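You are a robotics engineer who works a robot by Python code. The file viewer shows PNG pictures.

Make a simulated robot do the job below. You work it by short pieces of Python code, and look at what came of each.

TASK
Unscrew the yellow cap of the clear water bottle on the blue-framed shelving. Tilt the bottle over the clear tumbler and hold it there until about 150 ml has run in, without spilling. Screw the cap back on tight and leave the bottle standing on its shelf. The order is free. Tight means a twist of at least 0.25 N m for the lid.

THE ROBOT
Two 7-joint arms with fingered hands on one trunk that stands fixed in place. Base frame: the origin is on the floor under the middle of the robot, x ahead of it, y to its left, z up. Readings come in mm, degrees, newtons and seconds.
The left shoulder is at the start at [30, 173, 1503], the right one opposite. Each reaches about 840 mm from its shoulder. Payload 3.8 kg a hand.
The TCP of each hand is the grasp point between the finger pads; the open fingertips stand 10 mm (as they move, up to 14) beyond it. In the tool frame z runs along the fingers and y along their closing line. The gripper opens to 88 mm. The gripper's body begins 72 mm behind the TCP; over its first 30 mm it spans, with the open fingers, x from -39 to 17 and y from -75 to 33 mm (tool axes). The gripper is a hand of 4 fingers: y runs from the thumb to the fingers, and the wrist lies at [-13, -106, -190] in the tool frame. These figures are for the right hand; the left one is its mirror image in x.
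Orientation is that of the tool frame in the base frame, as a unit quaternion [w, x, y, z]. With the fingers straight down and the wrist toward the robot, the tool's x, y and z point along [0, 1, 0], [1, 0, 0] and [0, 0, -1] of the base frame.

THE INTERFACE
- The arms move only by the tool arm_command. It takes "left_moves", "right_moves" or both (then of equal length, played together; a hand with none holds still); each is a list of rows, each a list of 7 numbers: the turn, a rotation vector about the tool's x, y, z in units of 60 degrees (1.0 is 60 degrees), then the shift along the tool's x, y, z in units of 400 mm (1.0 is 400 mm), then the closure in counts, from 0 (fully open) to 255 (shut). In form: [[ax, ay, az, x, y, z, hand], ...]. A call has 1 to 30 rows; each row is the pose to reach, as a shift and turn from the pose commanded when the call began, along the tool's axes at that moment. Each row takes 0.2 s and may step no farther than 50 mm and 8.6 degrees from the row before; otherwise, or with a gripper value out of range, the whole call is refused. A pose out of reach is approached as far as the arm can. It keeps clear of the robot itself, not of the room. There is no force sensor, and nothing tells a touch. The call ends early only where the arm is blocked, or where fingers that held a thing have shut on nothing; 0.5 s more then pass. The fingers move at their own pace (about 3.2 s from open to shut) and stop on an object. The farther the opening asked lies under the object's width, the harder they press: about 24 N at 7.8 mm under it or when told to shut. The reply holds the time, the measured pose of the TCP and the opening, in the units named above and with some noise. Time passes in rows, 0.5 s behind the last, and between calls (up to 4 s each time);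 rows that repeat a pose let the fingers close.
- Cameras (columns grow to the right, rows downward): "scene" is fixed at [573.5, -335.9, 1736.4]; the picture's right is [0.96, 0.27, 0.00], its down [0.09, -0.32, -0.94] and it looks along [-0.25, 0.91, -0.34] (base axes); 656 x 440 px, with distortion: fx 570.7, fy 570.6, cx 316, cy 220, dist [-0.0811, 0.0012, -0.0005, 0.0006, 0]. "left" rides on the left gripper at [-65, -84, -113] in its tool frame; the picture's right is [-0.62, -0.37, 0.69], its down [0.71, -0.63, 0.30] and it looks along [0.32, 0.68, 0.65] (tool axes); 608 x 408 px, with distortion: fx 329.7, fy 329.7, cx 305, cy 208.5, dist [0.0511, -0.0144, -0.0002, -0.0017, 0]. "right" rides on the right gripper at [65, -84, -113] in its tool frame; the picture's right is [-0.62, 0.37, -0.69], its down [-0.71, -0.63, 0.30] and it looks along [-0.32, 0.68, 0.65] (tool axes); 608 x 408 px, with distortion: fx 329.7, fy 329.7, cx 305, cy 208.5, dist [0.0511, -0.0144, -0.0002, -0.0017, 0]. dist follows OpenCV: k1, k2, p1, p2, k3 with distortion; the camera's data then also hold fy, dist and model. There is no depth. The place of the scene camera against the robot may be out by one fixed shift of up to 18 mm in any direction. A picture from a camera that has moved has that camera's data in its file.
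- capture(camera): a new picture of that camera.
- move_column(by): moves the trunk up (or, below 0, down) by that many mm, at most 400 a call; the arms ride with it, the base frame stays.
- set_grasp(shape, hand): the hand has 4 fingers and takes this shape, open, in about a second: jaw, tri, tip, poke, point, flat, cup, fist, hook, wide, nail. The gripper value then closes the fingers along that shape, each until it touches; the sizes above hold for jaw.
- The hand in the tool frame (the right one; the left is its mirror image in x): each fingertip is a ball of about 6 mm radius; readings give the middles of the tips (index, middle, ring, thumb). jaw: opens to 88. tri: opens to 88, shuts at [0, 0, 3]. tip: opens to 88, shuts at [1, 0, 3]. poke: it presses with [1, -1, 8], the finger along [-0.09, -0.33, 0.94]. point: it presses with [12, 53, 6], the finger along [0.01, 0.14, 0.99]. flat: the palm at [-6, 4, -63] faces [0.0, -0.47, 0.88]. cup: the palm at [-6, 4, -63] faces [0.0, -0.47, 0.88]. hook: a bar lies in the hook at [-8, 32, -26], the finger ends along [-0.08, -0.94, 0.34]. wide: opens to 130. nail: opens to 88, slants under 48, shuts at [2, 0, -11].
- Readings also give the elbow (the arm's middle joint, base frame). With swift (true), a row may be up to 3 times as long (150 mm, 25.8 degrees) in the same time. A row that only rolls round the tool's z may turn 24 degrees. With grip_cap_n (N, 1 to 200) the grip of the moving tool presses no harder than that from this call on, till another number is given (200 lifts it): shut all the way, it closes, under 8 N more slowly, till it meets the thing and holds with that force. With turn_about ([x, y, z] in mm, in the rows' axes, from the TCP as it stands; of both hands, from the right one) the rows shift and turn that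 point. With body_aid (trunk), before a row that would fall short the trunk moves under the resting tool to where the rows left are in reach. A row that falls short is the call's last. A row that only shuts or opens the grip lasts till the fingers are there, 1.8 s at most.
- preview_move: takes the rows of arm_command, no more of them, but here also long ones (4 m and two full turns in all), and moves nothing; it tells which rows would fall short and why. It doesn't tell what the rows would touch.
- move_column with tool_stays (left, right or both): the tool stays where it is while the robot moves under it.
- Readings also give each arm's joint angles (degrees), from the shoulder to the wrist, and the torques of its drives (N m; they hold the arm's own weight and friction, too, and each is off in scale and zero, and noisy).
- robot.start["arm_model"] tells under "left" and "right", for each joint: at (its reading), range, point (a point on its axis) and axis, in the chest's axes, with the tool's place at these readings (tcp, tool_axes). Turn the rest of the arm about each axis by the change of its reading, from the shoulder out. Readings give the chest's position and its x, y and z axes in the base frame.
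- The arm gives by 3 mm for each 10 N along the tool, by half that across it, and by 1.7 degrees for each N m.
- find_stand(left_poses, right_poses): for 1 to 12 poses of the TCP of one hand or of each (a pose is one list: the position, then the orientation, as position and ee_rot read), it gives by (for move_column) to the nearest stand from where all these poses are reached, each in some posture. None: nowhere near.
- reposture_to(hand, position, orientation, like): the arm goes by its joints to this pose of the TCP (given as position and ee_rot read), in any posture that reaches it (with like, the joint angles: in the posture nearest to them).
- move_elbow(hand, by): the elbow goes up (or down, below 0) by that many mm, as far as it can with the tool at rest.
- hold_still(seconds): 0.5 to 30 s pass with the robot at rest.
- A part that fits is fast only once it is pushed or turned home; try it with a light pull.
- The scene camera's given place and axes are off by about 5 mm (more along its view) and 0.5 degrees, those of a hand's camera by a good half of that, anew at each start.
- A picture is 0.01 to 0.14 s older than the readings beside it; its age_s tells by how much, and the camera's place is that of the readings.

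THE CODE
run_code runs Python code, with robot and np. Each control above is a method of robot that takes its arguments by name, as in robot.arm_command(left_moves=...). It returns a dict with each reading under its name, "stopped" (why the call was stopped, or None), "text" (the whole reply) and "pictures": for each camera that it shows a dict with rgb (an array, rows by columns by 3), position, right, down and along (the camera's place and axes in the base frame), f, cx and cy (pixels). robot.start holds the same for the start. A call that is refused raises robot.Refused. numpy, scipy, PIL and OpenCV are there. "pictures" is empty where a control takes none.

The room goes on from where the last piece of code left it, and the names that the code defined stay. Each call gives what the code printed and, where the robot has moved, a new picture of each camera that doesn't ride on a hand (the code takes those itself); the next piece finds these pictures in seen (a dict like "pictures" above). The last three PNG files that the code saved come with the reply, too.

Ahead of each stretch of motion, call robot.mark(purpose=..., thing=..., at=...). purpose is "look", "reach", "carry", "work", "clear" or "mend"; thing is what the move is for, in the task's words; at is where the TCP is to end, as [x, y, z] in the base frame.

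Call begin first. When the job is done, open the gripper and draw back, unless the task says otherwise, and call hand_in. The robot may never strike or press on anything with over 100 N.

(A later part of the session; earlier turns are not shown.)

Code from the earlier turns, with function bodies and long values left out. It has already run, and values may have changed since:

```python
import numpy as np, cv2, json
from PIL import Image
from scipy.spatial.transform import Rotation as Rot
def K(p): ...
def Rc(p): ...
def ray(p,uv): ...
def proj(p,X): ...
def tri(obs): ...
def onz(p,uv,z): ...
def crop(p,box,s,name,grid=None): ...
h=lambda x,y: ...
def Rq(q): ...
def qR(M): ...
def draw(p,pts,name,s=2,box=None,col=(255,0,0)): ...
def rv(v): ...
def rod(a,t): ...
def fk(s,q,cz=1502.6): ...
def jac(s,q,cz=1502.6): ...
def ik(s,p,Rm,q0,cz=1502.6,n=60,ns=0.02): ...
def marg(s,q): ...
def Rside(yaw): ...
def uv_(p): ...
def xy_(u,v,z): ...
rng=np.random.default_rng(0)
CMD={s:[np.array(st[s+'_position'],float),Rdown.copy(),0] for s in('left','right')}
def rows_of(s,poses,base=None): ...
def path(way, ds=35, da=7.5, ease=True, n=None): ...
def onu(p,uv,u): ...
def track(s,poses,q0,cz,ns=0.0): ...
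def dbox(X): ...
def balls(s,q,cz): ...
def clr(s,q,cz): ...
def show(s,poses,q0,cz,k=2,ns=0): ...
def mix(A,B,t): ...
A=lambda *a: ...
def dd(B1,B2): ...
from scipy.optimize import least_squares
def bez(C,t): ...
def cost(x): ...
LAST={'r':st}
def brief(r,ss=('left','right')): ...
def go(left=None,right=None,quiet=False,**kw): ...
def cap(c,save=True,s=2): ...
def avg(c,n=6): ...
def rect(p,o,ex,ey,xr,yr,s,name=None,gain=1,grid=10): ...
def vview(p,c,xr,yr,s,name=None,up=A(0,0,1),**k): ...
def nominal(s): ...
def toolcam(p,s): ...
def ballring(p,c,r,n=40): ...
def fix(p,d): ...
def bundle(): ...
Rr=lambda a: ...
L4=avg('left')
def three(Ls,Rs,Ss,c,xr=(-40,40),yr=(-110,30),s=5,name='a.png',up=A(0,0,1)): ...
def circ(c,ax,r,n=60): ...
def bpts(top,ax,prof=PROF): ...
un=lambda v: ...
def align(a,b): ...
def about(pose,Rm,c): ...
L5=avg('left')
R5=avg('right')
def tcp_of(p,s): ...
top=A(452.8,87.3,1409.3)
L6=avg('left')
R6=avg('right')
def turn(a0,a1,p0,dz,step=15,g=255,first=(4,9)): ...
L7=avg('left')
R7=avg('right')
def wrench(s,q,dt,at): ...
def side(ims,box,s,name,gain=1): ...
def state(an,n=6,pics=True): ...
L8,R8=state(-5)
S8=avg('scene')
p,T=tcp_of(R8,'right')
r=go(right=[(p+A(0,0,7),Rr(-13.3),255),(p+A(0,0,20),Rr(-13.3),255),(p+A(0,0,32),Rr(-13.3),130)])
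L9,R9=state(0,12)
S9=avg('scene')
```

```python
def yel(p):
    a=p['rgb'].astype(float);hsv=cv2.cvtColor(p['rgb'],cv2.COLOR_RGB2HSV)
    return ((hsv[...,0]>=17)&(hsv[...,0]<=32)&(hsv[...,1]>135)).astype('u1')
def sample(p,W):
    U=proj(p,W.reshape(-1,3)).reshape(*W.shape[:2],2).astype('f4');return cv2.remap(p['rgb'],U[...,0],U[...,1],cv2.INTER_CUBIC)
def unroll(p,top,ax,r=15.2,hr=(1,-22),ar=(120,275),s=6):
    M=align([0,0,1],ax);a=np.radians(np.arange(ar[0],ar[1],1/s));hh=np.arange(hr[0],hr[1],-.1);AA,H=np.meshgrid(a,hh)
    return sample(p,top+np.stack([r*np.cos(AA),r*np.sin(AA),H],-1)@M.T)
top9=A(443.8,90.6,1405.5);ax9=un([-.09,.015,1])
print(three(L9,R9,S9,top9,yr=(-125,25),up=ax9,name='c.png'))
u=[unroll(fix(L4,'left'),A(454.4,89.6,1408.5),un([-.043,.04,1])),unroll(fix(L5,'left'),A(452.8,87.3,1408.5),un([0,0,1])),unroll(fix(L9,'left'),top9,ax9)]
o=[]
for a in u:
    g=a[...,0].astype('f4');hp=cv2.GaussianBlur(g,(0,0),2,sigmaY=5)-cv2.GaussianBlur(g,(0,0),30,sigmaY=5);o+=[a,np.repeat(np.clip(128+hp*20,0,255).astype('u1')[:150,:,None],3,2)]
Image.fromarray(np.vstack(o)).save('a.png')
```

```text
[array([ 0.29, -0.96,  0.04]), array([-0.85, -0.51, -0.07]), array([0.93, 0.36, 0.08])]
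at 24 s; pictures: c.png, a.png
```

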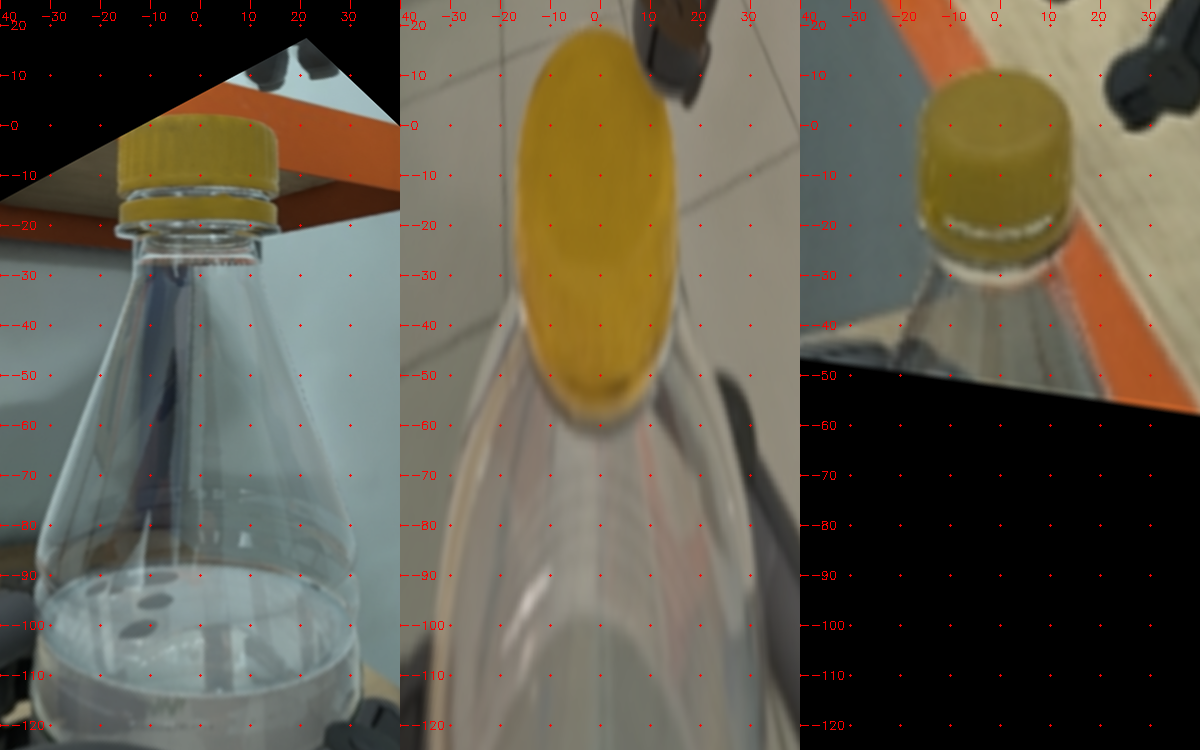

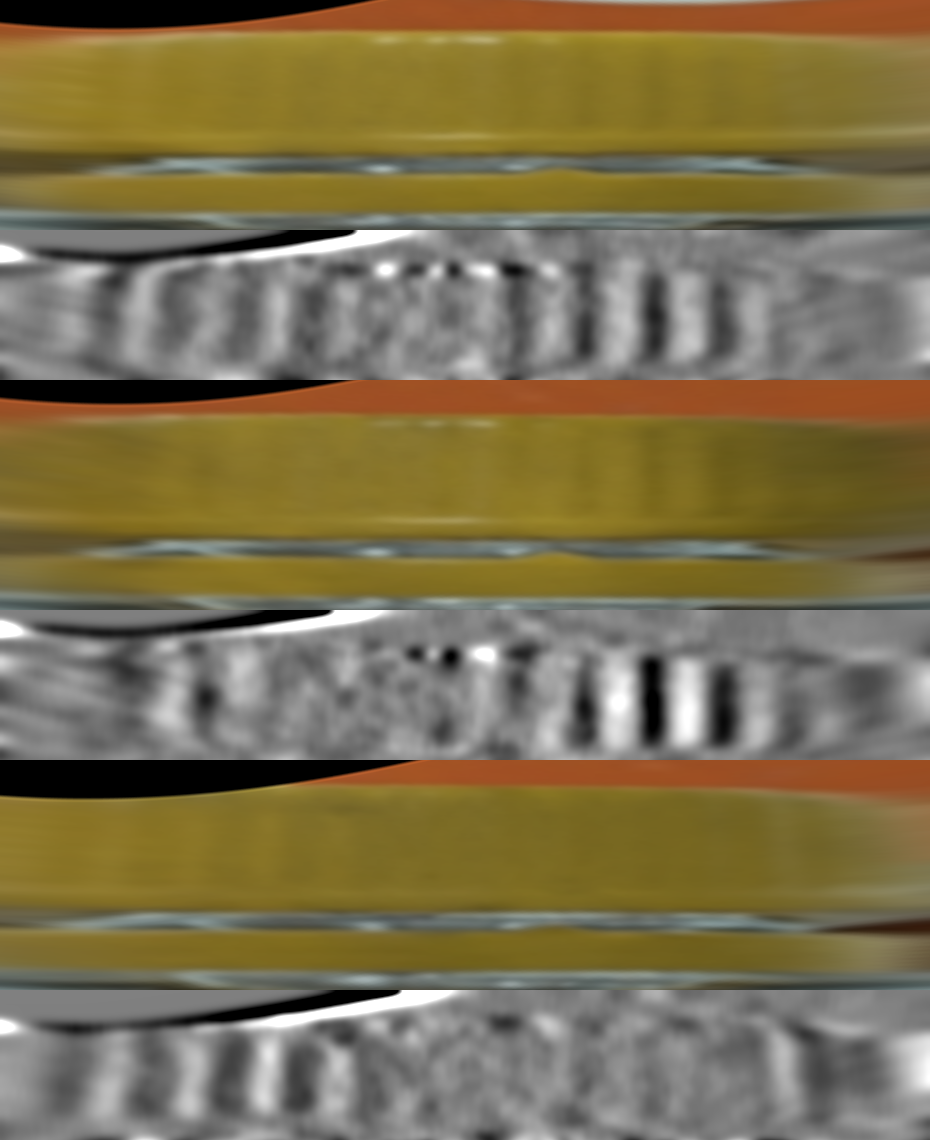

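```python
def sim(xs,x0,F,mu,kxt,kxf,kyt,kyf,kr=0.2,thmax=80,share=None,sg=1,push=0):
    Rr_=15.3;rho=5.7;kc=12.;xs=np.array(xs+[0.]);n=len(xs);sgn=np.r_[np.ones(n-1),-1]
    dx=xs-x0;tch=abs(dx)<Rr_+rho-1;y0=np.where(tch,np.sqrt(np.maximum((Rr_+rho)**2-dx**2,0)),6)*sgn
    p0=np.c_[xs,y0];Kf=np.array([[kxf,kyf]]*(n-1)+[[kxt,kyt]]);ff=np.zeros((n,2));nf=share or tch[:-1].sum();ff[:-1,1]=-F/nf*tch[:-1];ff[-1,1]=F
    p=p0.copy();c=A(x0,0);s=np.zeros(n);th=0;out=[];dt=.012;N0=1500;per=120
    for it in range(N0+thmax*per):
        dth=np.radians(1/per)*sg if it>=N0 else 0;th+=dth
        d=p-c;l=np.hypot(d[:,0],d[:,1]);nn=d/l[:,None];t=np.c_[-nn[:,1],nn[:,0]];N=np.maximum(0,Rr_+rho-l)*kc
        s=np.clip(s,-mu*N/25,mu*N/25);f=N[:,None]*nn+(25*s)[:,None]*t
        dp=dt*(f+ff*min(1,it/500)-Kf*(p-p0));dc=dt*(-f.sum(0)-kr*(c-A(x0,0))+A(push,0)*min(1,it/N0))
        s+=((dc-dp)*t).sum(1)+dth*14.3;p+=dp;c+=dc
        if it>=N0-1 and (it-N0+1)%per==0:out.append((np.degrees(th),(25*s).sum()*.0143,c.copy(),p.copy(),N.copy()))
    return out
for par in [(24,1,2.1,10,2.3,2),(24,.8,2.1,10,.2,.2),(24,.7,3,10,.2,.2),(16,1.2,2.5,10,.2,.2),(16,1,2.5,10,.2,.2),(24,1,2.1,10,4.5,3.5),(24,.8,2.5,10,2.3,2)]:
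    o=sim([6.7,-6.6],0,*par);a=o[37];m=max(o,key=lambda a:a[1])
    print(par,round(a[1],2),a[2].round(1),a[3].round(1).tolist(),a[4].round(),'max',round(m[1],2),round(m[0]))
```

```text
(24, 1, 2.1, 10, 2.3, 2) 0.62 [5.4 0.3] [[5.4, 20.2], [-8.3, 14.8], [13.4, -16.8]] [13. 13. 25.] max 0.76 49
(24, 0.8, 2.1, 10, 0.2, 0.2) 0.44 [4.8 0.4] [[5.8, 20.4], [-8.6, 14.1], [13.0, -16.0]] [12. 21. 33.] max 0.46 46
(24, 0.7, 3, 10, 0.2, 0.2) 0.6 [3.5 0.4] [[6.1, 20.3], [-9.5, 13.9], [11.3, -15.8]] [11. 28. 35.] max 0.63 46
(16, 1.2, 2.5, 10, 0.2, 0.2) 0.61 [4.3 0.4] [[5.9, 20.7], [-8.9, 14.4], [12.2, -16.7]] [ 8. 21. 26.] max 0.67 51
(16, 1, 2.5, 10, 0.2, 0.2) 0.6 [4.1 0.4] [[6.0, 20.7], [-9.0, 14.4], [12.0, -16.7]] [ 8. 22. 26.] max 0.65 51
(24, 1, 2.1, 10, 4.5, 3.5) 0.34 [-1.1 -0.8] [[6.4, 18.3], [-7.8, 18.2], [7.5, -18.4]] [ 5. 10. 18.] max 0.46 23
(24, 0.8, 2.5, 10, 2.3, 2) 0.31 [-2.3 -0.7] [[6.5, 17.8], [-7.9, 18.5], [6.4, -17.8]] [ 6. 12. 22.] max 0.53 27
at 24 s; pictures: none, as the robot has not moved
```

```python
def simv(xs,x0,Pm,thmax=75,sg=1,Fs=1.,per=70):
    M=len(Pm['F']);Rr_=15.3;rho=5.7;kc=12.;xs=np.array(xs+[0.]);n=len(xs);sgn=np.r_[np.ones(n-1),-1]
    W=np.zeros((M,n));W[:,-1]=Pm['w'];W[:,:-1]=Pm['wf'][:,None]
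    dx=np.maximum(abs(xs-x0)-W,0);tch=dx<Rr_+rho-1.5;y0=np.where(tch,np.sqrt(np.maximum((Rr_+rho)**2-dx**2,0)),8)*sgn
    p0=np.stack([np.tile(xs,(M,1)),y0],-1);Kf=np.zeros((M,n,2));Kf[:,:-1,0]=Pm['kxf'][:,None];Kf[:,:-1,1]=Pm['kyf'][:,None];Kf[:,-1,0]=Pm['kxt'];Kf[:,-1,1]=Pm['kyt']
    ff=np.zeros((M,n,2));F=Pm['F']*Fs;ff[:,:-1,1]=-(F/tch[:,:-1].sum(1))[:,None]*tch[:,:-1];ff[:,-1,1]=F;mu=Pm['mu'][:,None]
    p=p0.copy();c0_=np.tile(A(x0,0),(M,1));c=c0_.copy();s=np.zeros((M,n));out=[];dt=.014;N0=1000
    for it in range(N0+thmax*per):
        dth=np.radians(1/per)*sg if it>=N0 else 0
        d=p-c[:,None];d[...,0]-=np.clip(d[...,0],-W,W);l=np.hypot(d[...,0],d[...,1])+1e-9;nn=d/l[...,None];t=np.stack([-nn[...,1],nn[...,0]],-1);N=np.maximum(0,Rr_+rho-l)*kc
        s=np.clip(s,-mu*N/25,mu*N/25);f=N[...,None]*nn+(25*s)[...,None]*t
        dp=dt*(f+ff*min(1,it/400)-Kf*(p-p0));dc=dt*(-f.sum(1)-Pm['kr'][:,None]*(c-c0_))
        s+=((dc[:,None]-dp)*t).sum(-1)+dth*14.3;p+=dp;c+=dc
        if it>=N0-1 and (it-N0+1)%per==0:out.append(((25*s).sum(1)*.0143*sg,c.copy(),p.copy()))
    return [np.array([o[i] for o in out]) for i in range(3)]
M=4000;U=lambda a,b:rng.uniform(a,b,M)
Pm=dict(F=U(14,26),mu=U(.6,1.5),w=U(0,6),wf=U(0,3),kxf=U(3,20),kyf=U(0,2.5)**1.5,kxt=U(1.2,5),kyt=U(0,2.5)**1.5,kr=U(.05,.4))
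tq,cc,pp=simv([6.7,-6.6],0,Pm,42)
obs=A([5.2,21],[-8.2,11.9],[10,-15.9])
E=(((pp-obs)**2).sum((2,3))+((tq-.55)/.08)**2)[34:].min(0);ix=np.argsort(E)[:40];print(E[ix].round(1))
PB={k:v[ix] for k,v in Pm.items()};print({k:np.percentile(v,[10,50,90]).round(2).tolist() for k,v in PB.items()})
base=simv([6.7,-6.6],0,PB)[0].max(0)
for nm,xs,offs in(('tri',[6.7,-6.6],(0,-1.5,-3,-5)),('jaw',[5,-9,-23],(0,-2,-4,-6,-8)),('tip',[1.],(2,.5,-1))):
    for x0 in offs:
        t_,c_,_=simv(xs,x0,PB);print(nm,x0,np.percentile(t_.max(0),[10,50,90]),np.percentile(t_.max(0)/base,[10,50,90]),np.median(t_.argmax(0)),(c_[-1,:,0]>0).mean())
```

```text
[15.2 15.9 16.4 17.2 17.5 18.  18.2 18.3 18.3 18.4 18.8 19.5 19.7 20.3 20.3 20.4 20.5 20.6 20.7 21.2 21.2 21.2 21.2 21.4 21.6 21.7 21.8 21.9 22.3 22.3 22.4
 22.4 22.5 22.7 22.7 22.8 22.9 23.  23.  23. ]
{'F': [17.87, 22.45, 24.76], 'mu': [0.81, 1.04, 1.38], 'w': [0.12, 1.33, 5.48], 'wf': [0.16, 0.6, 1.56], 'kxf': [5.89, 11.69, 18.01], 'kyf': [0.05, 0.32, 0.99], 'kxt': [2.16, 2.65, 3.26], 'kyt': [0.05, 0.75, 2.83], 'kr': [0.07, 0.21, 0.38]}
tri 0 [0.56 0.69 0.87] [1. 1. 1.] 50.0 1.0
tri -1.5 [0.58 0.74 1.08] [0.98 1.   1.58] 53.0 0.95
tri -3 [0.44 0.69 1.1 ] [0.61 0.98 1.67] 52.0 0.75
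tri -5 [0.29 0.62 1.04] [0.43 0.92 1.52] 39.0 0.5
jaw 0 [0.5  0.62 0.78] [0.87 0.89 0.94] 48.0 1.0
jaw -2 [0.52 0.66 1.  ] [0.85 0.89 1.47] 51.5 0.925
jaw -4 [0.38 0.63 1.03] [0.48 0.91 1.56] 52.0 0.725
jaw -6 [0.29 0.48 0.96] [0.4  0.79 1.28] 45.5 0.325
jaw -8 [0.23 0.41 0.65] [0.36 0.56 0.88] 42.0 0.075
tip 2 [0.47 0.61 0.84] [0.7  0.96 1.09] 27.5 1.0
tip 0.5 [0.54 0.7  0.96] [0.81 1.05 1.21] 51.0 0.85
tip -1 [0.45 0.73 1.04] [0.6  1.1  1.58] 54.5 0.725
at 24 s; pictures: none, as the robot has not moved
```

```python
def JT(s,q,at):
    p,Rm,pts,axs=fk(s,q,1501.8);return np.vstack([np.cross(axs,at-pts).T/1000,axs.T]).T
at=A(456.8,92.6,1403.5)
JL=JT('left',[59.6,107.8,45.6,131.2,-44.1,-99.1,-4.8],at);JR=JT('right',[-54.9,44.0,-14.6,102.3,-56.0,49.0,107.5],at)
print(JL);print(JR)
dL=A(-4.04,-6.35,4.57,5.25,-1.44,0.82,-0.05)-np.mean([[-3.27,-6.69,4.74,4.85,-1.71,-0.06,-0.02],[-3.43,-7.49,4.75,4.39,-1.51,-0.13,0.01],[-3.51,-7.19,5.12,4.84,-1.64,-0.02,-0.02]],0)
dR=A(-1.2,-.4,.5,-.6,-.19,-.56,-.16)
W=1/np.tile(A(.4,.4,.3,.3,.12,.12,.05),2);Aa=np.vstack([-JL,JR])*W[:,None];b=np.r_[dL,dR]*W
Aa=np.vstack([Aa,np.eye(6)[3:5]/.1]);b=np.r_[b,0,0]
w=np.linalg.lstsq(Aa,b,rcond=None)[0];print(w,np.sqrt(np.diag(np.linalg.inv(Aa.T@Aa))),Aa@w-b)
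```

```text
[[ 0.04  0.4  -0.15 -0.    0.34  0.94]
 [-0.06 -0.16 -0.13 -0.86  0.48 -0.17]
 [ 0.11  0.2   0.32 -0.48 -0.67  0.57]
 [-0.2  -0.1   0.21 -0.71 -0.08 -0.7 ]
 [ 0.11 -0.   -0.21 -0.06  1.   -0.04]
 [ 0.02 -0.21  0.01 -0.03 -0.05 -1.  ]
 [-0.03  0.12  0.02 -0.97 -0.22  0.04]]
[[ 0.22 -0.4  -0.15  0.    0.34 -0.94]
 [-0.11  0.   -0.45 -0.82  0.54  0.2 ]
 [-0.26  0.41 -0.02  0.4   0.29  0.87]
 [-0.27 -0.23 -0.3  -0.69  0.72  0.08]
 [-0.13  0.03 -0.07  0.51  0.55 -0.66]
 [-0.03 -0.22  0.02 -0.81  0.06 -0.58]
 [ 0.03  0.02  0.01  0.54 -0.26 -0.8 ]]
[ 0.22  1.37  0.49  0.13 -0.03  0.38] [0.46 0.27 0.45 0.04 0.08 0.06] [-0.5  -0.71 -1.07 -0.39 -0.38 -1.96 -0.34  0.65  0.28  1.25 -0.01 -0.3  -0.54 -0.49  1.32 -0.27]
at 24 s; pictures: none, as the robot has not moved
```

```python
import inspect,time
def simw(xs,x0,Pm,**k):
    Q=dict(Pm);n=len(xs)
    class MU:
        def __getitem__(s,i):return np.c_[np.repeat(Pm['mu'][:,None],n,1),Pm['mu']*Pm['mr']]
    Q['mu']=MU();return simv(xs,x0,Q,**k)
B=dict(F=(14,26),mu=(.6,1.5),mr=(.6,1),w=(0,6),wf=(0,3),kxf=(3,20),kyf=(0,3),kxt=(1,5),kyt=(0,3),kr=(.05,.3))
lo,hi=np.array(list(B.values())).T;X=rng.uniform(lo,hi,(1200,len(B)))
for g in range(5):
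    Pm=dict(zip(B,X.T));tq,cc,pp=simw([6.7,-6.6],0,Pm,thmax=42)
    E=(((pp-obs)**2).sum((2,3))+((tq-.43)/.06)**2+((cc-[7.3,2.4])**2).sum(2))[34:].min(0);ix=np.argsort(E)[:60];Xb=X[ix]
    X=np.clip(Xb[rng.integers(0,60,1200)]+rng.normal(0,1,(1200,len(B)))*Xb.std(0)*.5,lo,hi)
print(E[ix][[0,30,59]],pp[40,ix[0]],cc[40,ix[0]],tq[::5,ix[0]])
PB=dict(zip(B,Xb.T));print({k:np.percentile(v,[10,50,90]).round(2).tolist() for k,v in PB.items()})
base=simw([6.7,-6.6],0,PB)[0].max(0)
for nm,xs,offs in(('tri',[6.7,-6.6],(0,-1.5,-3,-5,-7)),('jaw',[5,-9,-23],(-2,-4,-6,-8)),('tip',[1.],(2,.5,-1,-3))):
    for x0 in offs:
        t_,c_,_=simw(xs,x0,PB);print(nm,x0,np.percentile(t_.max(0),[10,50,90]),np.percentile(t_.max(0)/base,[10,50,90]),np.median(t_.argmax(0)),(c_[-1,:,0]>0).mean())
```

```text
[13.97 16.14 16.59] [[  5.64  21.25]
 [ -7.84  14.97]
 [  8.75 -17.56]] [6.58 1.49] [0.   0.13 0.25 0.36 0.46 0.55 0.62 0.51 0.49]
{'F': [24.13, 25.54, 26.0], 'mu': [0.99, 1.07, 1.41], 'mr': [0.62, 0.95, 1.0], 'w': [4.34, 5.31, 5.98], 'wf': [0.0, 0.03, 0.32], 'kxf': [7.37, 10.66, 13.07], 'kyf': [0.55, 0.89, 1.31], 'kxt': [1.97, 2.23, 2.53], 'kyt': [0.66, 1.12, 1.65], 'kr': [0.06, 0.16, 0.28]}
tri 0 [0.52 0.58 0.68] [1. 1. 1.] 29.5 1.0
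tri -1.5 [0.69 0.87 0.94] [1.26 1.44 1.63] 66.0 1.0
tri -3 [0.74 0.87 0.93] [1.29 1.46 1.62] 65.0 1.0
tri -5 [0.64 0.81 0.9 ] [1.17 1.34 1.57] 61.0 0.8666666666666667
tri -7 [0.43 0.5  0.68] [0.72 0.86 1.29] 25.5 0.18333333333333332
jaw -2 [0.72 0.82 0.88] [1.19 1.39 1.55] 65.0 1.0
jaw -4 [0.72 0.82 0.89] [1.2  1.38 1.52] 63.0 1.0
jaw -6 [0.6  0.76 0.86] [1.03 1.27 1.49] 61.0 0.8166666666666667
jaw -8 [0.47 0.54 0.65] [0.74 0.91 1.19] 53.0 0.16666666666666666
tip 2 [0.45 0.49 0.54] [0.76 0.84 0.92] 28.0 1.0
tip 0.5 [0.51 0.56 0.66] [0.92 0.96 1.03] 29.0 1.0
tip -1 [0.65 0.82 0.92] [1.19 1.33 1.52] 63.0 1.0
tip -3 [0.7  0.86 0.95] [1.25 1.43 1.66] 62.5 1.0
at 24 s; pictures: none, as the robot has not moved
```

```python
top9=A(443.6,91,1405.4);ax9=un([-.09,.009,1]);cg=top9-ax9*110
Mx=align(ax9,[0,0,1]);l1=about(CMD['left'],Mx,cg);top=cg+A(0,0,110);print(top)
def rp(c,a,off,g):return (np.array(c,float)-Rr(a)@A(off[0],off[1],0),Rr(a),g)
cc_=top+A(0,0,-4.2+1.3);OFF=(-3.5,0)
robot.mark(purpose='mend',thing='yellow cap',at=[float(v) for v in rp(cc_,-70,OFF,0)[0]])
pr=path([CMD['right'],rp(cc_+A(0,0,22),-58,OFF,110),rp(cc_,-70,OFF,115)],14,8)
r=go(left=path([CMD['left'],l1],n=len(pr)-3)+[l1]*3,right=pr)
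L10,R10=state(0,10);S10=avg('scene')
print(three(L10,R10,S10,top,yr=(-125,25),name='c.png'))
```

```text
[ 453.46   90.01 1405.85]
stopped None clock 26.1 chest [0.9, 0.8, 1502.5]
left [464.3, 82.9, 1293.8] err [-1.8  0.7 -1. ] [-0.6 -0.1  0.2] w 43.9 q [59.7, 107.3, 48.0, 133.6, -37.9, -99.3, -7.9] elb [204.3, 364.3, 1305.2] tq [-3.5, -7.7, 4.87, 4.68, -1.68, 0.11, 0.01]
right [455.4, 91.7, 1401.8] err [-1.3  0.5 -1.1] [0. 0. 0.] w 49.0 q [-55.1, 58.8, -18.1, 77.3, -33.3, 78.1, 125.9] elb [205.1, -2.0, 1713.0] tq [-2.82, -12.91, -0.55, -5.12, -0.35, 0.35, 0.06]
L [ 464.9    82.95 1293.36] [-0.46 -0.19  0.08] [[-5.3, 30.3, 3.4], [9.2, 30.6, 3.2], [23.2, 32.4, 0.0], [-0.3, -28.1, 1.8]] [-3.5, -7.7, 4.87, 4.68, -1.68, 0.11, 0.01]
R [ 455.59   90.47 1403.11] [-0.07  0.14 -0.1 ] [[6.3, 29.7, 4.4], [-6.9, 29.7, 3.0], [-21.1, -5.9, -47.4], [-0.2, -30.6, 3.6]]
[array([ 0.29, -0.96,  0.  ]), array([-0.95,  0.32,  0.  ]), array([ 0.96,  0.28, -0.  ])]
at 26 s; pictures: scene, c.png
```

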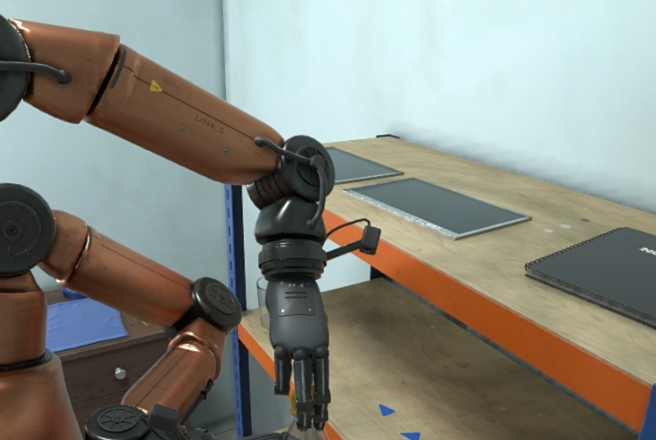

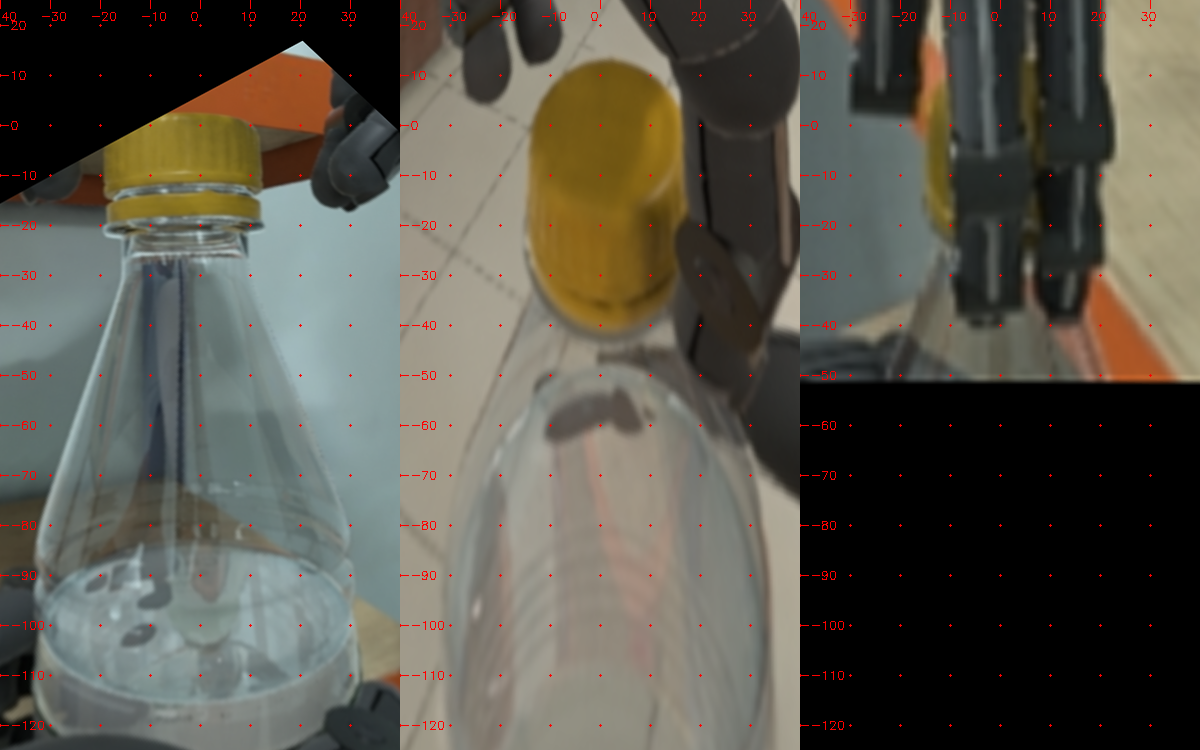

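```python
top=A(453.2,93.3,1405.9);cc_=cc_+Rr(-70)@A(2.2,-3,0)
def ccen(ft):
    P_=np.array(ft)[[0,1,3],:2];s=least_squares(lambda x:np.linalg.norm(P_-x[:2],axis=1)-x[2],[0,0,19]);return s.x.round(1)
r=go(right=[rp(cc_,-70,OFF,125),rp(cc_,-70,OFF,255)]);print(r['right_fingertips'],ccen(r['right_fingertips']),r['left_joint torques'])
L11,R11=state(0)
def turn(a0,a1,c,dz,off,step=15,g=255,first=(4,9)):
    sg=np.sign(a1-a0);an=[a0+sg*x for x in np.cumsum(first)];b=an[-1] if an else a0
    n=int(np.ceil(abs(a1-b)/step));an+=list(np.linspace(b,a1,n+1)[1:])
    return [rp(c+A(0,0,dz*(a-a0)/(a1-a0)),a,off,g) for a in an]
x0=ccen(r['right_fingertips'])[0]
if -6<x0<-1.5:
    robot.mark(purpose='work',thing='yellow cap',at=[float(v) for v in cc_])
    r=go(right=turn(-70,-32,cc_,.3,OFF,9,first=(4,8)));print(ccen(r['right_fingertips']))
    L12,R12=state(0);three(L12,R12,None,top,yr=(-125,25),name='b.png')
three(L11,R11,None,top,yr=(-125,25),name='a.png');
```

```text
stopped None clock 28.2 chest [0.9, 0.8, 1502.5]
right [456.6, 94.2, 1401.4] err [-1.2 -0.6 -1.5] [0. 0. 0.] w 21.4 q [-55.1, 59.4, -18.0, 76.2, -33.1, 78.7, 125.7] elb [207.8, -1.1, 1711.9] tq [-3.27, -13.27, -0.47, -4.82, -0.39, 0.48, -0.01]
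[[7.2, 13.7, 3.0], [-8.0, 17.1, 3.3], [-21.9, -6.3, -49.9], [0.7, -19.7, 3.4]] [-4.2 -1.4 18.9] [-3.48, -7.01, 5.2, 4.29, -1.54, -0.04, 0.06]
L [ 464.92   82.01 1294.5 ] [-0.38 -0.24  0.15] [[-5.3, 30.3, 3.4], [9.2, 30.6, 3.2], [23.2, 32.4, 0.0], [-1.1, -30.1, 2.0]] [-3.48, -7.01, 5.2, 4.29, -1.54, -0.04, 0.06]
R [ 457.3    93.19 1401.4 ] [-0.06 -0.01 -0.1 ] [[7.2, 13.7, 3.0], [-8.0, 17.1, 3.3], [-21.9, -6.3, -49.9], [0.7, -19.7, 3.4]]
stopped None clock 29.7 chest [0.8, 0.5, 1502.5]
right [455.6, 96.2, 1401.2] err [-0.8 -0.4 -2. ] [-0.3  0.1 -0.8] w 18.1 q [-56.5, 48.3, -16.2, 96.6, -50.4, 53.6, 109.2] elb [185.8, -37.1, 1754.9] tq [-4.0, -11.42, 0.78, -5.31, -0.39, -0.04, -0.16]
[-2.1 -4.1 18.9]
L [ 463.54   82.83 1293.95] [-0.39 -0.31  0.65] [[-5.3, 30.3, 3.4], [9.2, 30.6, 3.2], [23.2, 32.4, 0.0], [-2.1, -30.3, 1.8]] [-3.84, -6.5, 4.43, 4.72, -1.31, 0.42, -0.07]
R [ 456.02   97.35 1402.31] [-0.31  0.05 -0.7 ] [[6.4, 12.7, 3.2], [-8.0, 13.8, 2.0], [-21.0, -3.5, -55.2], [10.0, -18.6, 1.5]]
at 30 s; pictures: scene, b.png, a.png
```

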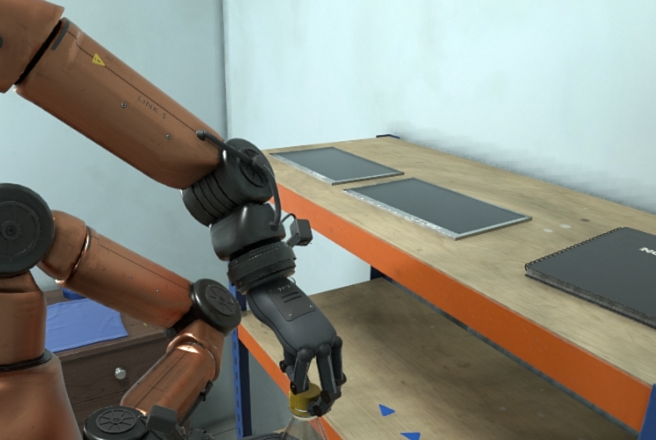

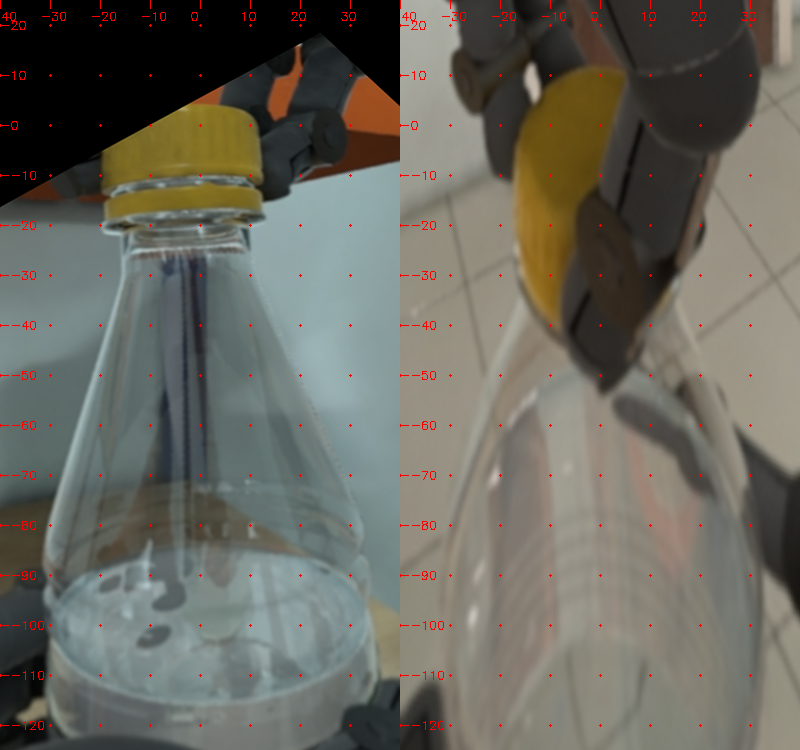

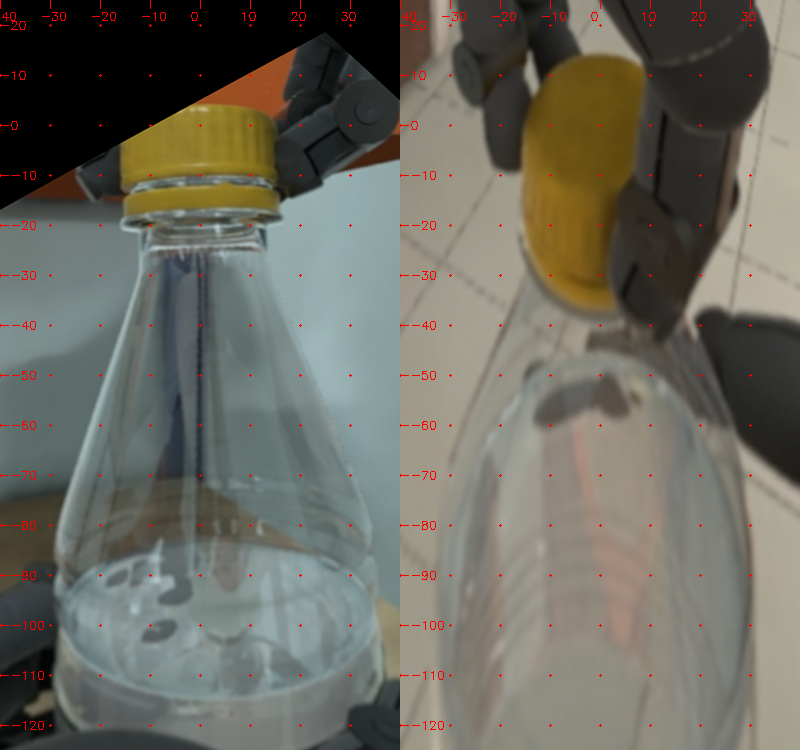

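```python
def simv(xs,x0,Pm,thmax=70,sg=1,per=60,stop=9.5):
    M=len(Pm['F']);Rr_=15.3;rho=5.7;kc=12.;xs=np.array(xs+[0.]);n=len(xs);sgn=np.r_[np.ones(n-1),-1]
    W=np.zeros((M,n));W[:,-1]=Pm['w']
    dx=np.maximum(abs(xs-x0)-W,0);tch=dx<Rr_+rho-1.5;y0=np.where(tch,np.sqrt(np.maximum((Rr_+rho)**2-dx**2,0)),8)*sgn
    p0=np.stack([np.tile(xs,(M,1)),y0],-1);Kf=np.zeros((M,n,2));Kf[:,:-1,0]=Pm['kxf'][:,None];Kf[:,:-1,1]=Pm['kyf'][:,None];Kf[:,-1,0]=Pm['kxt'];Kf[:,-1,1]=Pm['kyt']
    ff=np.zeros((M,n,2));F=Pm['F'];ff[:,:-1,1]=-(F/tch[:,:-1].sum(1))[:,None]*tch[:,:-1];ff[:,-1,1]=F;mu=Pm['mu'][:,None]
    p=p0.copy();c0_=np.tile(A(x0,0),(M,1));c=c0_.copy();s=np.zeros((M,n));out=[];dt=.014;N0=800
    for it in range(N0+thmax*per):
        dth=np.radians(1/per)*sg if it>=N0 else 0
        d=p-c[:,None];d[...,0]-=np.clip(d[...,0],-W,W);l=np.hypot(d[...,0],d[...,1])+1e-9;nn=d/l[...,None];t=np.stack([-nn[...,1],nn[...,0]],-1);N=np.maximum(0,Rr_+rho-l)*kc
        s=np.clip(s,-mu*N/25,mu*N/25);f=N[...,None]*nn+(25*s)[...,None]*t
        dp=dt*(f+ff*min(1,it/400)-Kf*(p-p0));dp[:,-1,0]-=dt*30*np.maximum(0,p[:,-1,0]-stop);dc=dt*(-f.sum(1)-Pm['kr'][:,None]*(c-c0_))
        s+=((dc[:,None]-dp)*t).sum(-1)+dth*14.3;p+=dp;c+=dc
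        if it>=N0-1 and (it-N0+1)%per==0:out.append(((25*s).sum(1)*.0143*sg,c.copy(),p.copy()))
    return [np.array([o[i] for o in out]) for i in range(3)]
obs2=A([6.4,12.7],[-8,13.8],[10,-18.6])
B=dict(F=(14,26),mu=(.5,1.5),w=(0,4),kxf=(3,25),kyf=(0,3),kxt=(.5,4),kyt=(0,3),kr=(.05,.3))
lo,hi=np.array(list(B.values())).T;X=rng.uniform(lo,hi,(1000,len(B)))
for g in range(3):
    Pm=dict(zip(B,X.T));tq,cc,pp=simv([6.9,-7],1.5,Pm,thmax=42);t2,c2,p2=simv([6.9,-7],-3.8,Pm,thmax=36)
    f=lambda pp,o:((pp[...,0]-o[:,0])**2).sum(-1)+((pp[...,1]-o[:,1]-(pp[...,1]-o[:,1]).mean(-1,keepdims=True))**2).sum(-1)
    E=(f(pp,obs)+((tq-.45)/.07)**2)[32:].min(0)+(f(p2,obs2)+((t2-.32)/.06)**2)[27:].min(0);ix=np.argsort(E)[:60];Xb=X[ix]
    X=np.clip(Xb[rng.integers(0,60,1000)]+rng.normal(0,1,(1000,len(B)))*Xb.std(0)*.5,lo,hi)
print(E[ix][[0,30,59]],pp[36,ix[0]],tq[::4,ix[0]],p2[32,ix[0]],t2[::4,ix[0]])
PB=dict(zip(B,Xb.T));print({k:np.percentile(v,[10,50,90]).round(2).tolist() for k,v in PB.items()})
for nm,xs,offs in(('tri',[6.9,-7],(1.5,0,-1,-2,-3,-4)),('jaw',[5,-9,-23],(0,-1,-2,-3,-4)),('tip',[1.],(2,1,0,-1))):
    for x0 in offs:
        t_,c_,_=simv(xs,x0,PB);print(nm,x0,np.percentile(t_.max(0),[10,50,90]),np.median(t_.argmax(0)),(c_[-1,:,0]>0).mean().round(2))
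```

```text
[5.58 7.22 7.97] [[  6.18  22.46]
 [ -8.97  15.19]
 [ 10.08 -15.09]] [-0.    0.05  0.1   0.13  0.17  0.2   0.3   0.47  0.64  0.6   0.5 ] [[  6.53  19.35]
 [ -8.83  17.82]
 [  9.92 -14.64]] [-0.01  0.05  0.08  0.11  0.14  0.17  0.23  0.42  0.47  0.35]
{'F': [23.92, 25.58, 26.0], 'mu': [0.71, 0.77, 0.84], 'w': [0.0, 0.13, 0.79], 'kxf': [9.51, 11.72, 16.26], 'kyf': [0.01, 1.22, 2.34], 'kxt': [0.7, 1.35, 2.1], 'kyt': [0.0, 0.31, 0.83], 'kr': [0.06, 0.12, 0.28]}
tri 1.5 [0.57 0.66 0.72] 32.0 1.0
tri 0 [0.75 0.86 1.08] 38.0 0.78
tri -1 [0.66 0.96 1.24] 39.0 0.25
tri -2 [0.55 0.67 1.06] 33.0 0.05
tri -3 [0.46 0.55 0.65] 30.0 0.0
tri -4 [0.38 0.45 0.52] 29.0 0.0
jaw 0 [0.74 0.87 1.16] 43.0 0.65
jaw -1 [0.87 1.08 1.24] 55.0 0.12
jaw -2 [0.8  1.04 1.22] 54.0 0.02
jaw -3 [0.6  0.89 1.13] 52.5 0.0
jaw -4 [0.47 0.53 0.64] 32.0 0.0
tip 2 [0.54 0.6  0.65] 30.0 1.0
tip 1 [0.63 0.7  0.75] 31.0 1.0
tip 0 [0.63 0.7  0.76] 31.0 0.02
tip -1 [0.54 0.6  0.64] 29.5 0.0
at 30 s; pictures: none, as the robot has not moved
```

```python
OFF=(-1.2,0)
robot.mark(purpose='mend',thing='yellow cap',at=[float(v) for v in rp(cc_,-70,OFF,0)[0]])
r=go(right=[rp(cc_,-39,(-3.5,0),255),rp(cc_,-49,(-3.2,0),100),rp(cc_,-58,(-2.6,0),100),rp(cc_,-65,(-1.8,0),100),rp(cc_,-70,OFF,100)])
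r=robot.set_grasp(shape='jaw',hand='right');LAST['r']=r;CMD['right'][2]=0;brief(r)
L13,R13=state(0,10);S13=avg('scene')
print(three(L13,R13,S13,top,yr=(-125,25),name='c.png'))
```

```text
stopped None clock 31.2 chest [0.9, 0.8, 1502.0]
right [454.2, 95.5, 1401.9] err [-1.4  1.5 -1. ] [-0.1 -0.1  0. ] w 53.1 q [-55.3, 58.9, -17.9, 77.1, -33.3, 78.4, 126.1] elb [205.9, 2.1, 1714.2] tq [-3.31, -13.19, -0.23, -5.03, -0.52, 0.24, -0.02]
stopped None clock 32.1 chest [0.9, 0.8, 1502.0]
left [464.0, 82.5, 1293.9] err [-2.1  0.3 -0.9] [-0.8 -0.2 -0.2] w 44.1 q [59.8, 107.2, 48.0, 133.8, -37.8, -99.0, -7.8] elb [202.3, 365.2, 1307.7] tq [-3.32, -7.1, 4.77, 5.0, -1.61, 0.1, 0.01]
right [454.7, 94.3, 1400.4] err [-0.9  0.3 -2.5] [-0.1 -0.   0. ] w 80.5 q [-55.3, 58.9, -17.9, 77.2, -33.3, 78.2, 126.2] elb [205.9, 2.1, 1714.2] tq [-3.48, -13.34, -0.24, -4.96, -0.45, 0.32, 0.0]
L [ 463.61   82.96 1293.53] [-0.62 -0.15 -0.33] [[-3.9, 29.4, 2.7], [9.2, 30.6, 3.2], [23.7, 31.9, 0.6], [-0.8, -30.8, 2.7]] [-3.32, -7.1, 4.77, 5.0, -1.61, 0.1, 0.01]
R [ 454.26   94.62 1400.74] [ 0.17 -0.11 -0.06] [[6.0, 48.4, 1.9], [-9.1, 48.5, 2.8], [-22.1, 45.2, 0.8], [0.1, -50.0, 1.0]]
[array([ 0.3 , -0.95,  0.  ]), array([-0.95,  0.3 ,  0.  ]), array([ 0.96,  0.28, -0.  ])]
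at 34 s; pictures: scene, c.png
```

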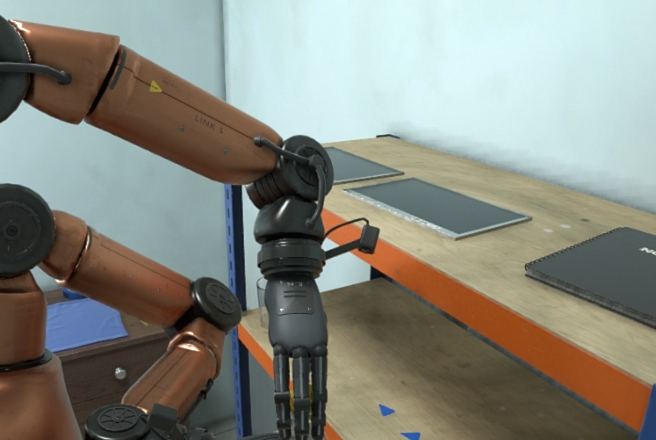

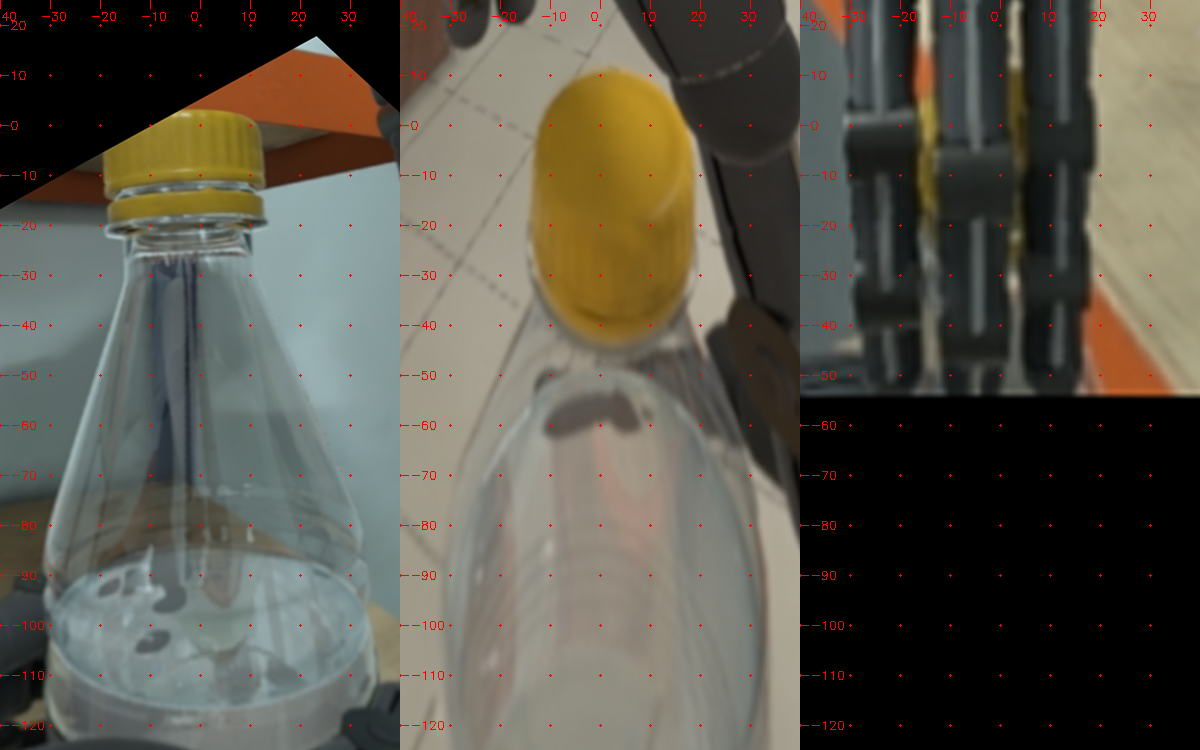

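```python
CAPP=[(0,13.2),(-.6,14.4),(-2,15.1),(-13.3,15.3)];RING=[(-19.5,15.2)]
def yedge(p,c,rad):
    u=proj(p,c)[0];big=cv2.resize(p['rgb'],None,fx=4,fy=4,interpolation=cv2.INTER_CUBIC).astype(float)
    y=(big[...,1]-big[...,2])/(big[...,1]+20);hue=big[...,1]/(big[...,0]+1)
    m=((y>.42)&(hue>.64)).astype('u1');M=np.zeros_like(m);cv2.circle(M,(int(u[0]*4),int(u[1]*4)),int(rad*4),1,-1);m=cv2.morphologyEx(m*M,cv2.MORPH_OPEN,np.ones((7,7),'u1'))
    pts=np.vstack([k[:,0] for k in cv2.findContours(m,cv2.RETR_EXTERNAL,cv2.CHAIN_APPROX_NONE)[0] if len(k)>100]);hull=cv2.convexHull(pts)
    pts=np.array([q for q in pts[::4] if cv2.pointPolygonTest(hull,(float(q[0]),float(q[1])),True)<1.5 and q[1]>6]);return (pts+.5)/4-.5
def sres(p,e,top,ax,prof):
    H=cv2.convexHull(proj(p,bpts(top,ax,prof)).astype('f4'));return np.array([cv2.pointPolygonTest(H,(float(a),float(b)),True) for a,b in e])
def fitcap(views,top,ax=A(0,0,1),prof=CAPP+RING,tilt=False):
    es=[yedge(p,top-ax*8,p['f']*34/((top-p['position'])@p['along'])) for p in views];M=align([0,0,1],ax)
    def f(x):
        a=un(ax+M@A(x[3],x[4],0)/30) if tilt else ax
        return np.concatenate([sres(p,e,top+x[:3],a,prof)-x[5+i] for i,(p,e) in enumerate(zip(views,es))]+[x[3:5]*.3,x[5:]*4])
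    s=least_squares(lambda x:f(x-10),np.ones(5+len(views))*10,diff_step=3e-3,loss='soft_l1');s=least_squares(lambda x:f(x-10),s.x,diff_step=3e-3,loss='cauchy',f_scale=.5);x=s.x-10
    return top+x[:3],(un(ax+M@A(x[3],x[4],0)/30) if tilt else ax),x[5:],np.median(abs(s.fun))
for Lx,Rx,t0 in((L5,R5,A(453,87,1409)),(L6,R6,A(454,86,1409)),(L11,R11,A(453,93,1407)),(L13,R13,A(451,96,1406))):
    t,a,e,m=fitcap([fix(Lx,'left'),fix(Rx,'right')],t0);p,T=tcp_of(Rx,'right');print(t,T.T@(t-p),e,m)
```

```text
[ 452.96   87.09 1406.87] [-3.29  2.74 -0.63] [0.   0.77] 0.3550319725786787
[ 454.22   85.84 1408.65] [ 1.45  1.3  -2.08] [5.64 1.27] 0.39394100196938764
[ 453.08   92.47 1407.72] [-4.21 -0.76 -6.32] [4.54 1.46] 0.249487671514679
[ 451.38   95.83 1406.37] [-2.28 -2.13 -5.64] [2.97 0.8 ] 0.34214026993068236
at 34 s; pictures: none, as the robot has not moved
```

```python
top=A(451.3,95.9,1406.2)
l1=about(CMD['left'],align([.003,.05,1],[0,0,1]),top);l1=(l1[0]+A(.7,-2,0),l1[1],255)
cc_=cc_+Rr(-70)@A(-1.1,0,-1.3)
r=go(left=path([CMD['left'],l1],n=4),right=[rp(cc_,-70,OFF,125)]*4)
L14,R14=state(0,10)
def meas(Lx,Rx,t0):
    t,a,e,m=fitcap([fix(Lx,'left'),fix(Rx,'right')],t0);p,T=tcp_of(Rx,'right');print('top',t,'tool',T.T@(t-p),e,round(m,2));return t,T.T@(t-p)
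top,tl=meas(L14,R14,A(452,94,1406))
three(L14,R14,None,top,yr=(-125,25),name='c.png')
p=fix(L14,'left');e=yedge(p,top-A(0,0,8),p['f']*34/((top-p['position'])@p['along']));a=cv2.resize(p['rgb'],None,fx=2,fy=2)
for q in e:cv2.circle(a,(int(q[0]*2+1),int(q[1]*2+1)),1,(255,0,0),-1)
Image.fromarray(a[:400,600:]).save('a.png')
```

```text
stopped None clock 37.3 chest [0.9, 0.8, 1502.0]
left [463.9, 86.4, 1293.4] err [-3.2  0.6 -0.9] [-0.4 -0.1 -0.3] w 43.1 q [59.3, 105.9, 47.6, 133.8, -37.9, -99.6, -9.6] elb [211.0, 368.0, 1312.3] tq [-3.41, -7.65, 5.1, 4.35, -1.64, -0.01, -0.01]
right [453.0, 92.6, 1402.3] err [-1.6 -1.  -1.9] [-0.1 -0.1  0. ] w 43.2 q [-55.4, 58.7, -17.9, 77.3, -33.3, 78.4, 126.1] elb [207.4, -2.4, 1714.7] tq [-3.3, -13.17, -0.2, -5.04, -0.41, 0.3, 0.02]
L [ 463.69   86.6  1294.36] [-0.35 -0.1  -0.24] [[-5.2, 29.7, 2.5], [9.2, 30.6, 3.2], [22.4, 31.8, 0.1], [-0.2, -29.1, 3.0]] [-3.41, -7.65, 5.1, 4.35, -1.64, -0.01, -0.01]
R [ 452.35   92.58 1401.83] [-0.02 -0.01  0.05] [[4.5, 26.2, 2.2], [-9.2, 29.3, 3.2], [-22.6, 29.0, 0.0], [0.6, -26.8, 3.1]]
top [ 450.74   90.2  1407.5 ] tool [-2.33  1.69 -5.66] [6.57 1.23] 0.45
at 37 s; pictures: scene, c.png, a.png
```

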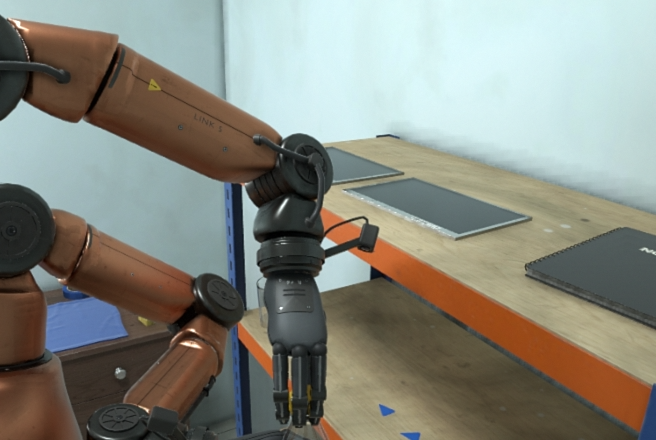

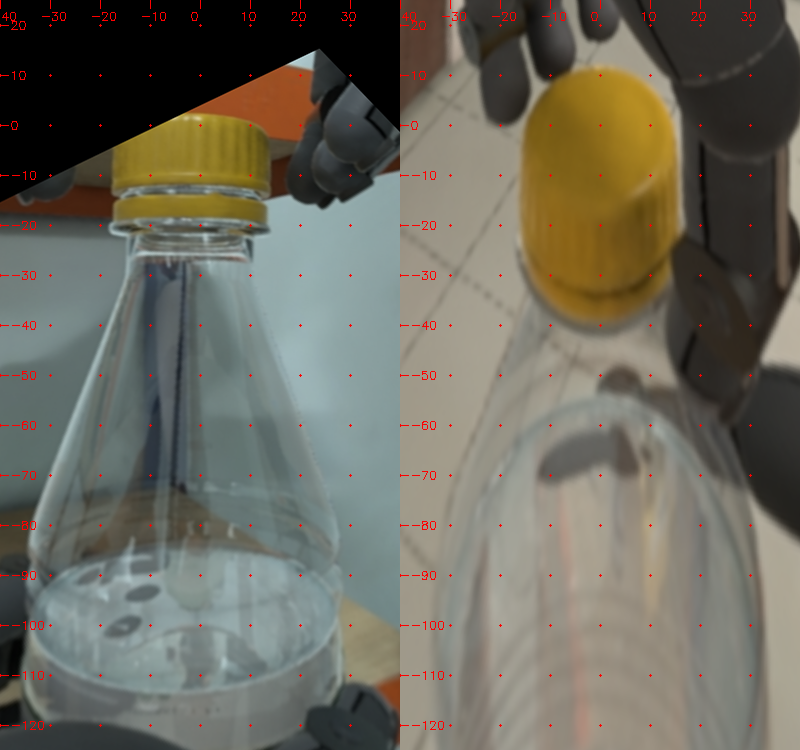

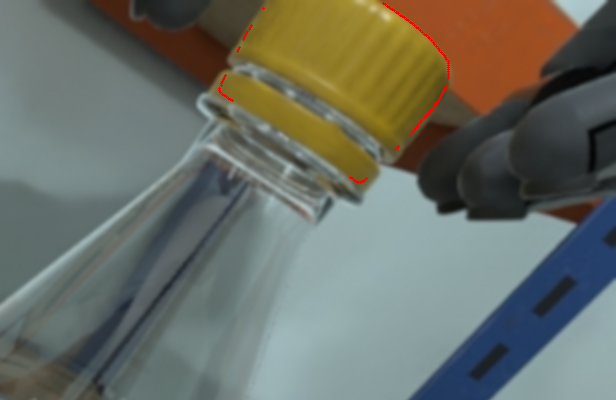

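```python
cc_=cc_+Rr(-70)@A(-.8,.7,0);top=A(450.8,91.2,1407.5)
r=go(right=[rp(cc_,-70,OFF,125),rp(cc_,-70,OFF,255)]);print(r['right_fingertips'],ccen(r['right_fingertips']),r['left_joint torques'])
L15,R15=state(0);t,tl=meas(L15,R15,top)
x0=(ccen(r['right_fingertips'])[0]+tl[0])/2
if -3.2<x0<0.3:
    robot.mark(purpose='work',thing='yellow cap',at=[float(v) for v in cc_])
    r=go(right=turn(-70,-24,cc_,.3,OFF,10,first=(4,8)));print(ccen(r['right_fingertips']))
    L16,R16=state(0);three(L16,R16,None,top,yr=(-125,25),name='b.png')
three(L15,R15,None,top,yr=(-125,25),name='a.png');
```

```text
stopped None clock 39.0 chest [0.9, 0.8, 1502.0]
right [452.6, 92.3, 1402.2] err [-1.5 -0.4 -2. ] [-0.1 -0.1  0.1] w 21.7 q [-55.4, 58.6, -18.0, 77.5, -33.3, 78.2, 126.2] elb [205.4, -1.7, 1712.2] tq [-3.48, -13.59, -0.43, -4.79, -0.4, 0.35, 0.04]
[[4.7, 18.5, 4.1], [-8.8, 18.6, 3.2], [-22.2, 11.3, 0.4], [0.1, -17.9, 2.0]] [-2.2  0.9 18.9] [-3.17, -8.11, 4.78, 4.47, -1.49, 0.0, -0.03]
L [ 463.56   86.6  1294.53] [-0.36 -0.13 -0.28] [[-5.2, 29.7, 2.5], [9.9, 31.3, 2.5], [22.4, 31.8, 0.1], [-0.2, -29.1, 3.0]] [-3.17, -8.11, 4.78, 4.47, -1.49, 0.0, -0.03]
R [ 451.98   92.3  1401.67] [-0.05 -0.02  0.11] [[4.7, 18.5, 4.1], [-8.8, 18.6, 3.2], [-22.2, 11.3, 0.4], [0.1, -17.9, 2.0]]
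top [ 449.88   91.79 1407.33] tool [-2.14 -0.24 -5.66] [ 5.83 -1.57] 1.33
stopped None clock 40.8 chest [0.9, 1.1, 1502.0]
right [451.6, 93.3, 1401.3] err [-1.8 -0.1 -3.2] [ 0.   0.2 -0.2] w 19.4 q [-55.9, 45.0, -15.8, 101.6, -54.8, 47.4, 105.9] elb [181.3, -50.8, 1765.2] tq [-2.89, -11.21, 0.35, -4.42, -0.22, 0.31, -0.02]
[-4.   2.5 19.1]
L [ 464.55   85.57 1293.41] [-0.47 -0.02  0.13] [[-5.2, 29.7, 2.5], [9.9, 31.3, 2.5], [23.0, 31.7, -1.2], [1.5, -29.2, 2.5]] [-2.78, -7.72, 4.97, 4.63, -1.5, 0.0, 0.13]
R [ 454.03   95.08 1403.06] [ 0.12  0.05 -0.2 ] [[8.3, 17.1, 3.7], [-9.4, 20.8, 4.4], [-22.2, 11.3, 0.4], [-8.4, -16.0, 0.4]]
at 41 s; pictures: scene, b.png, a.png
```

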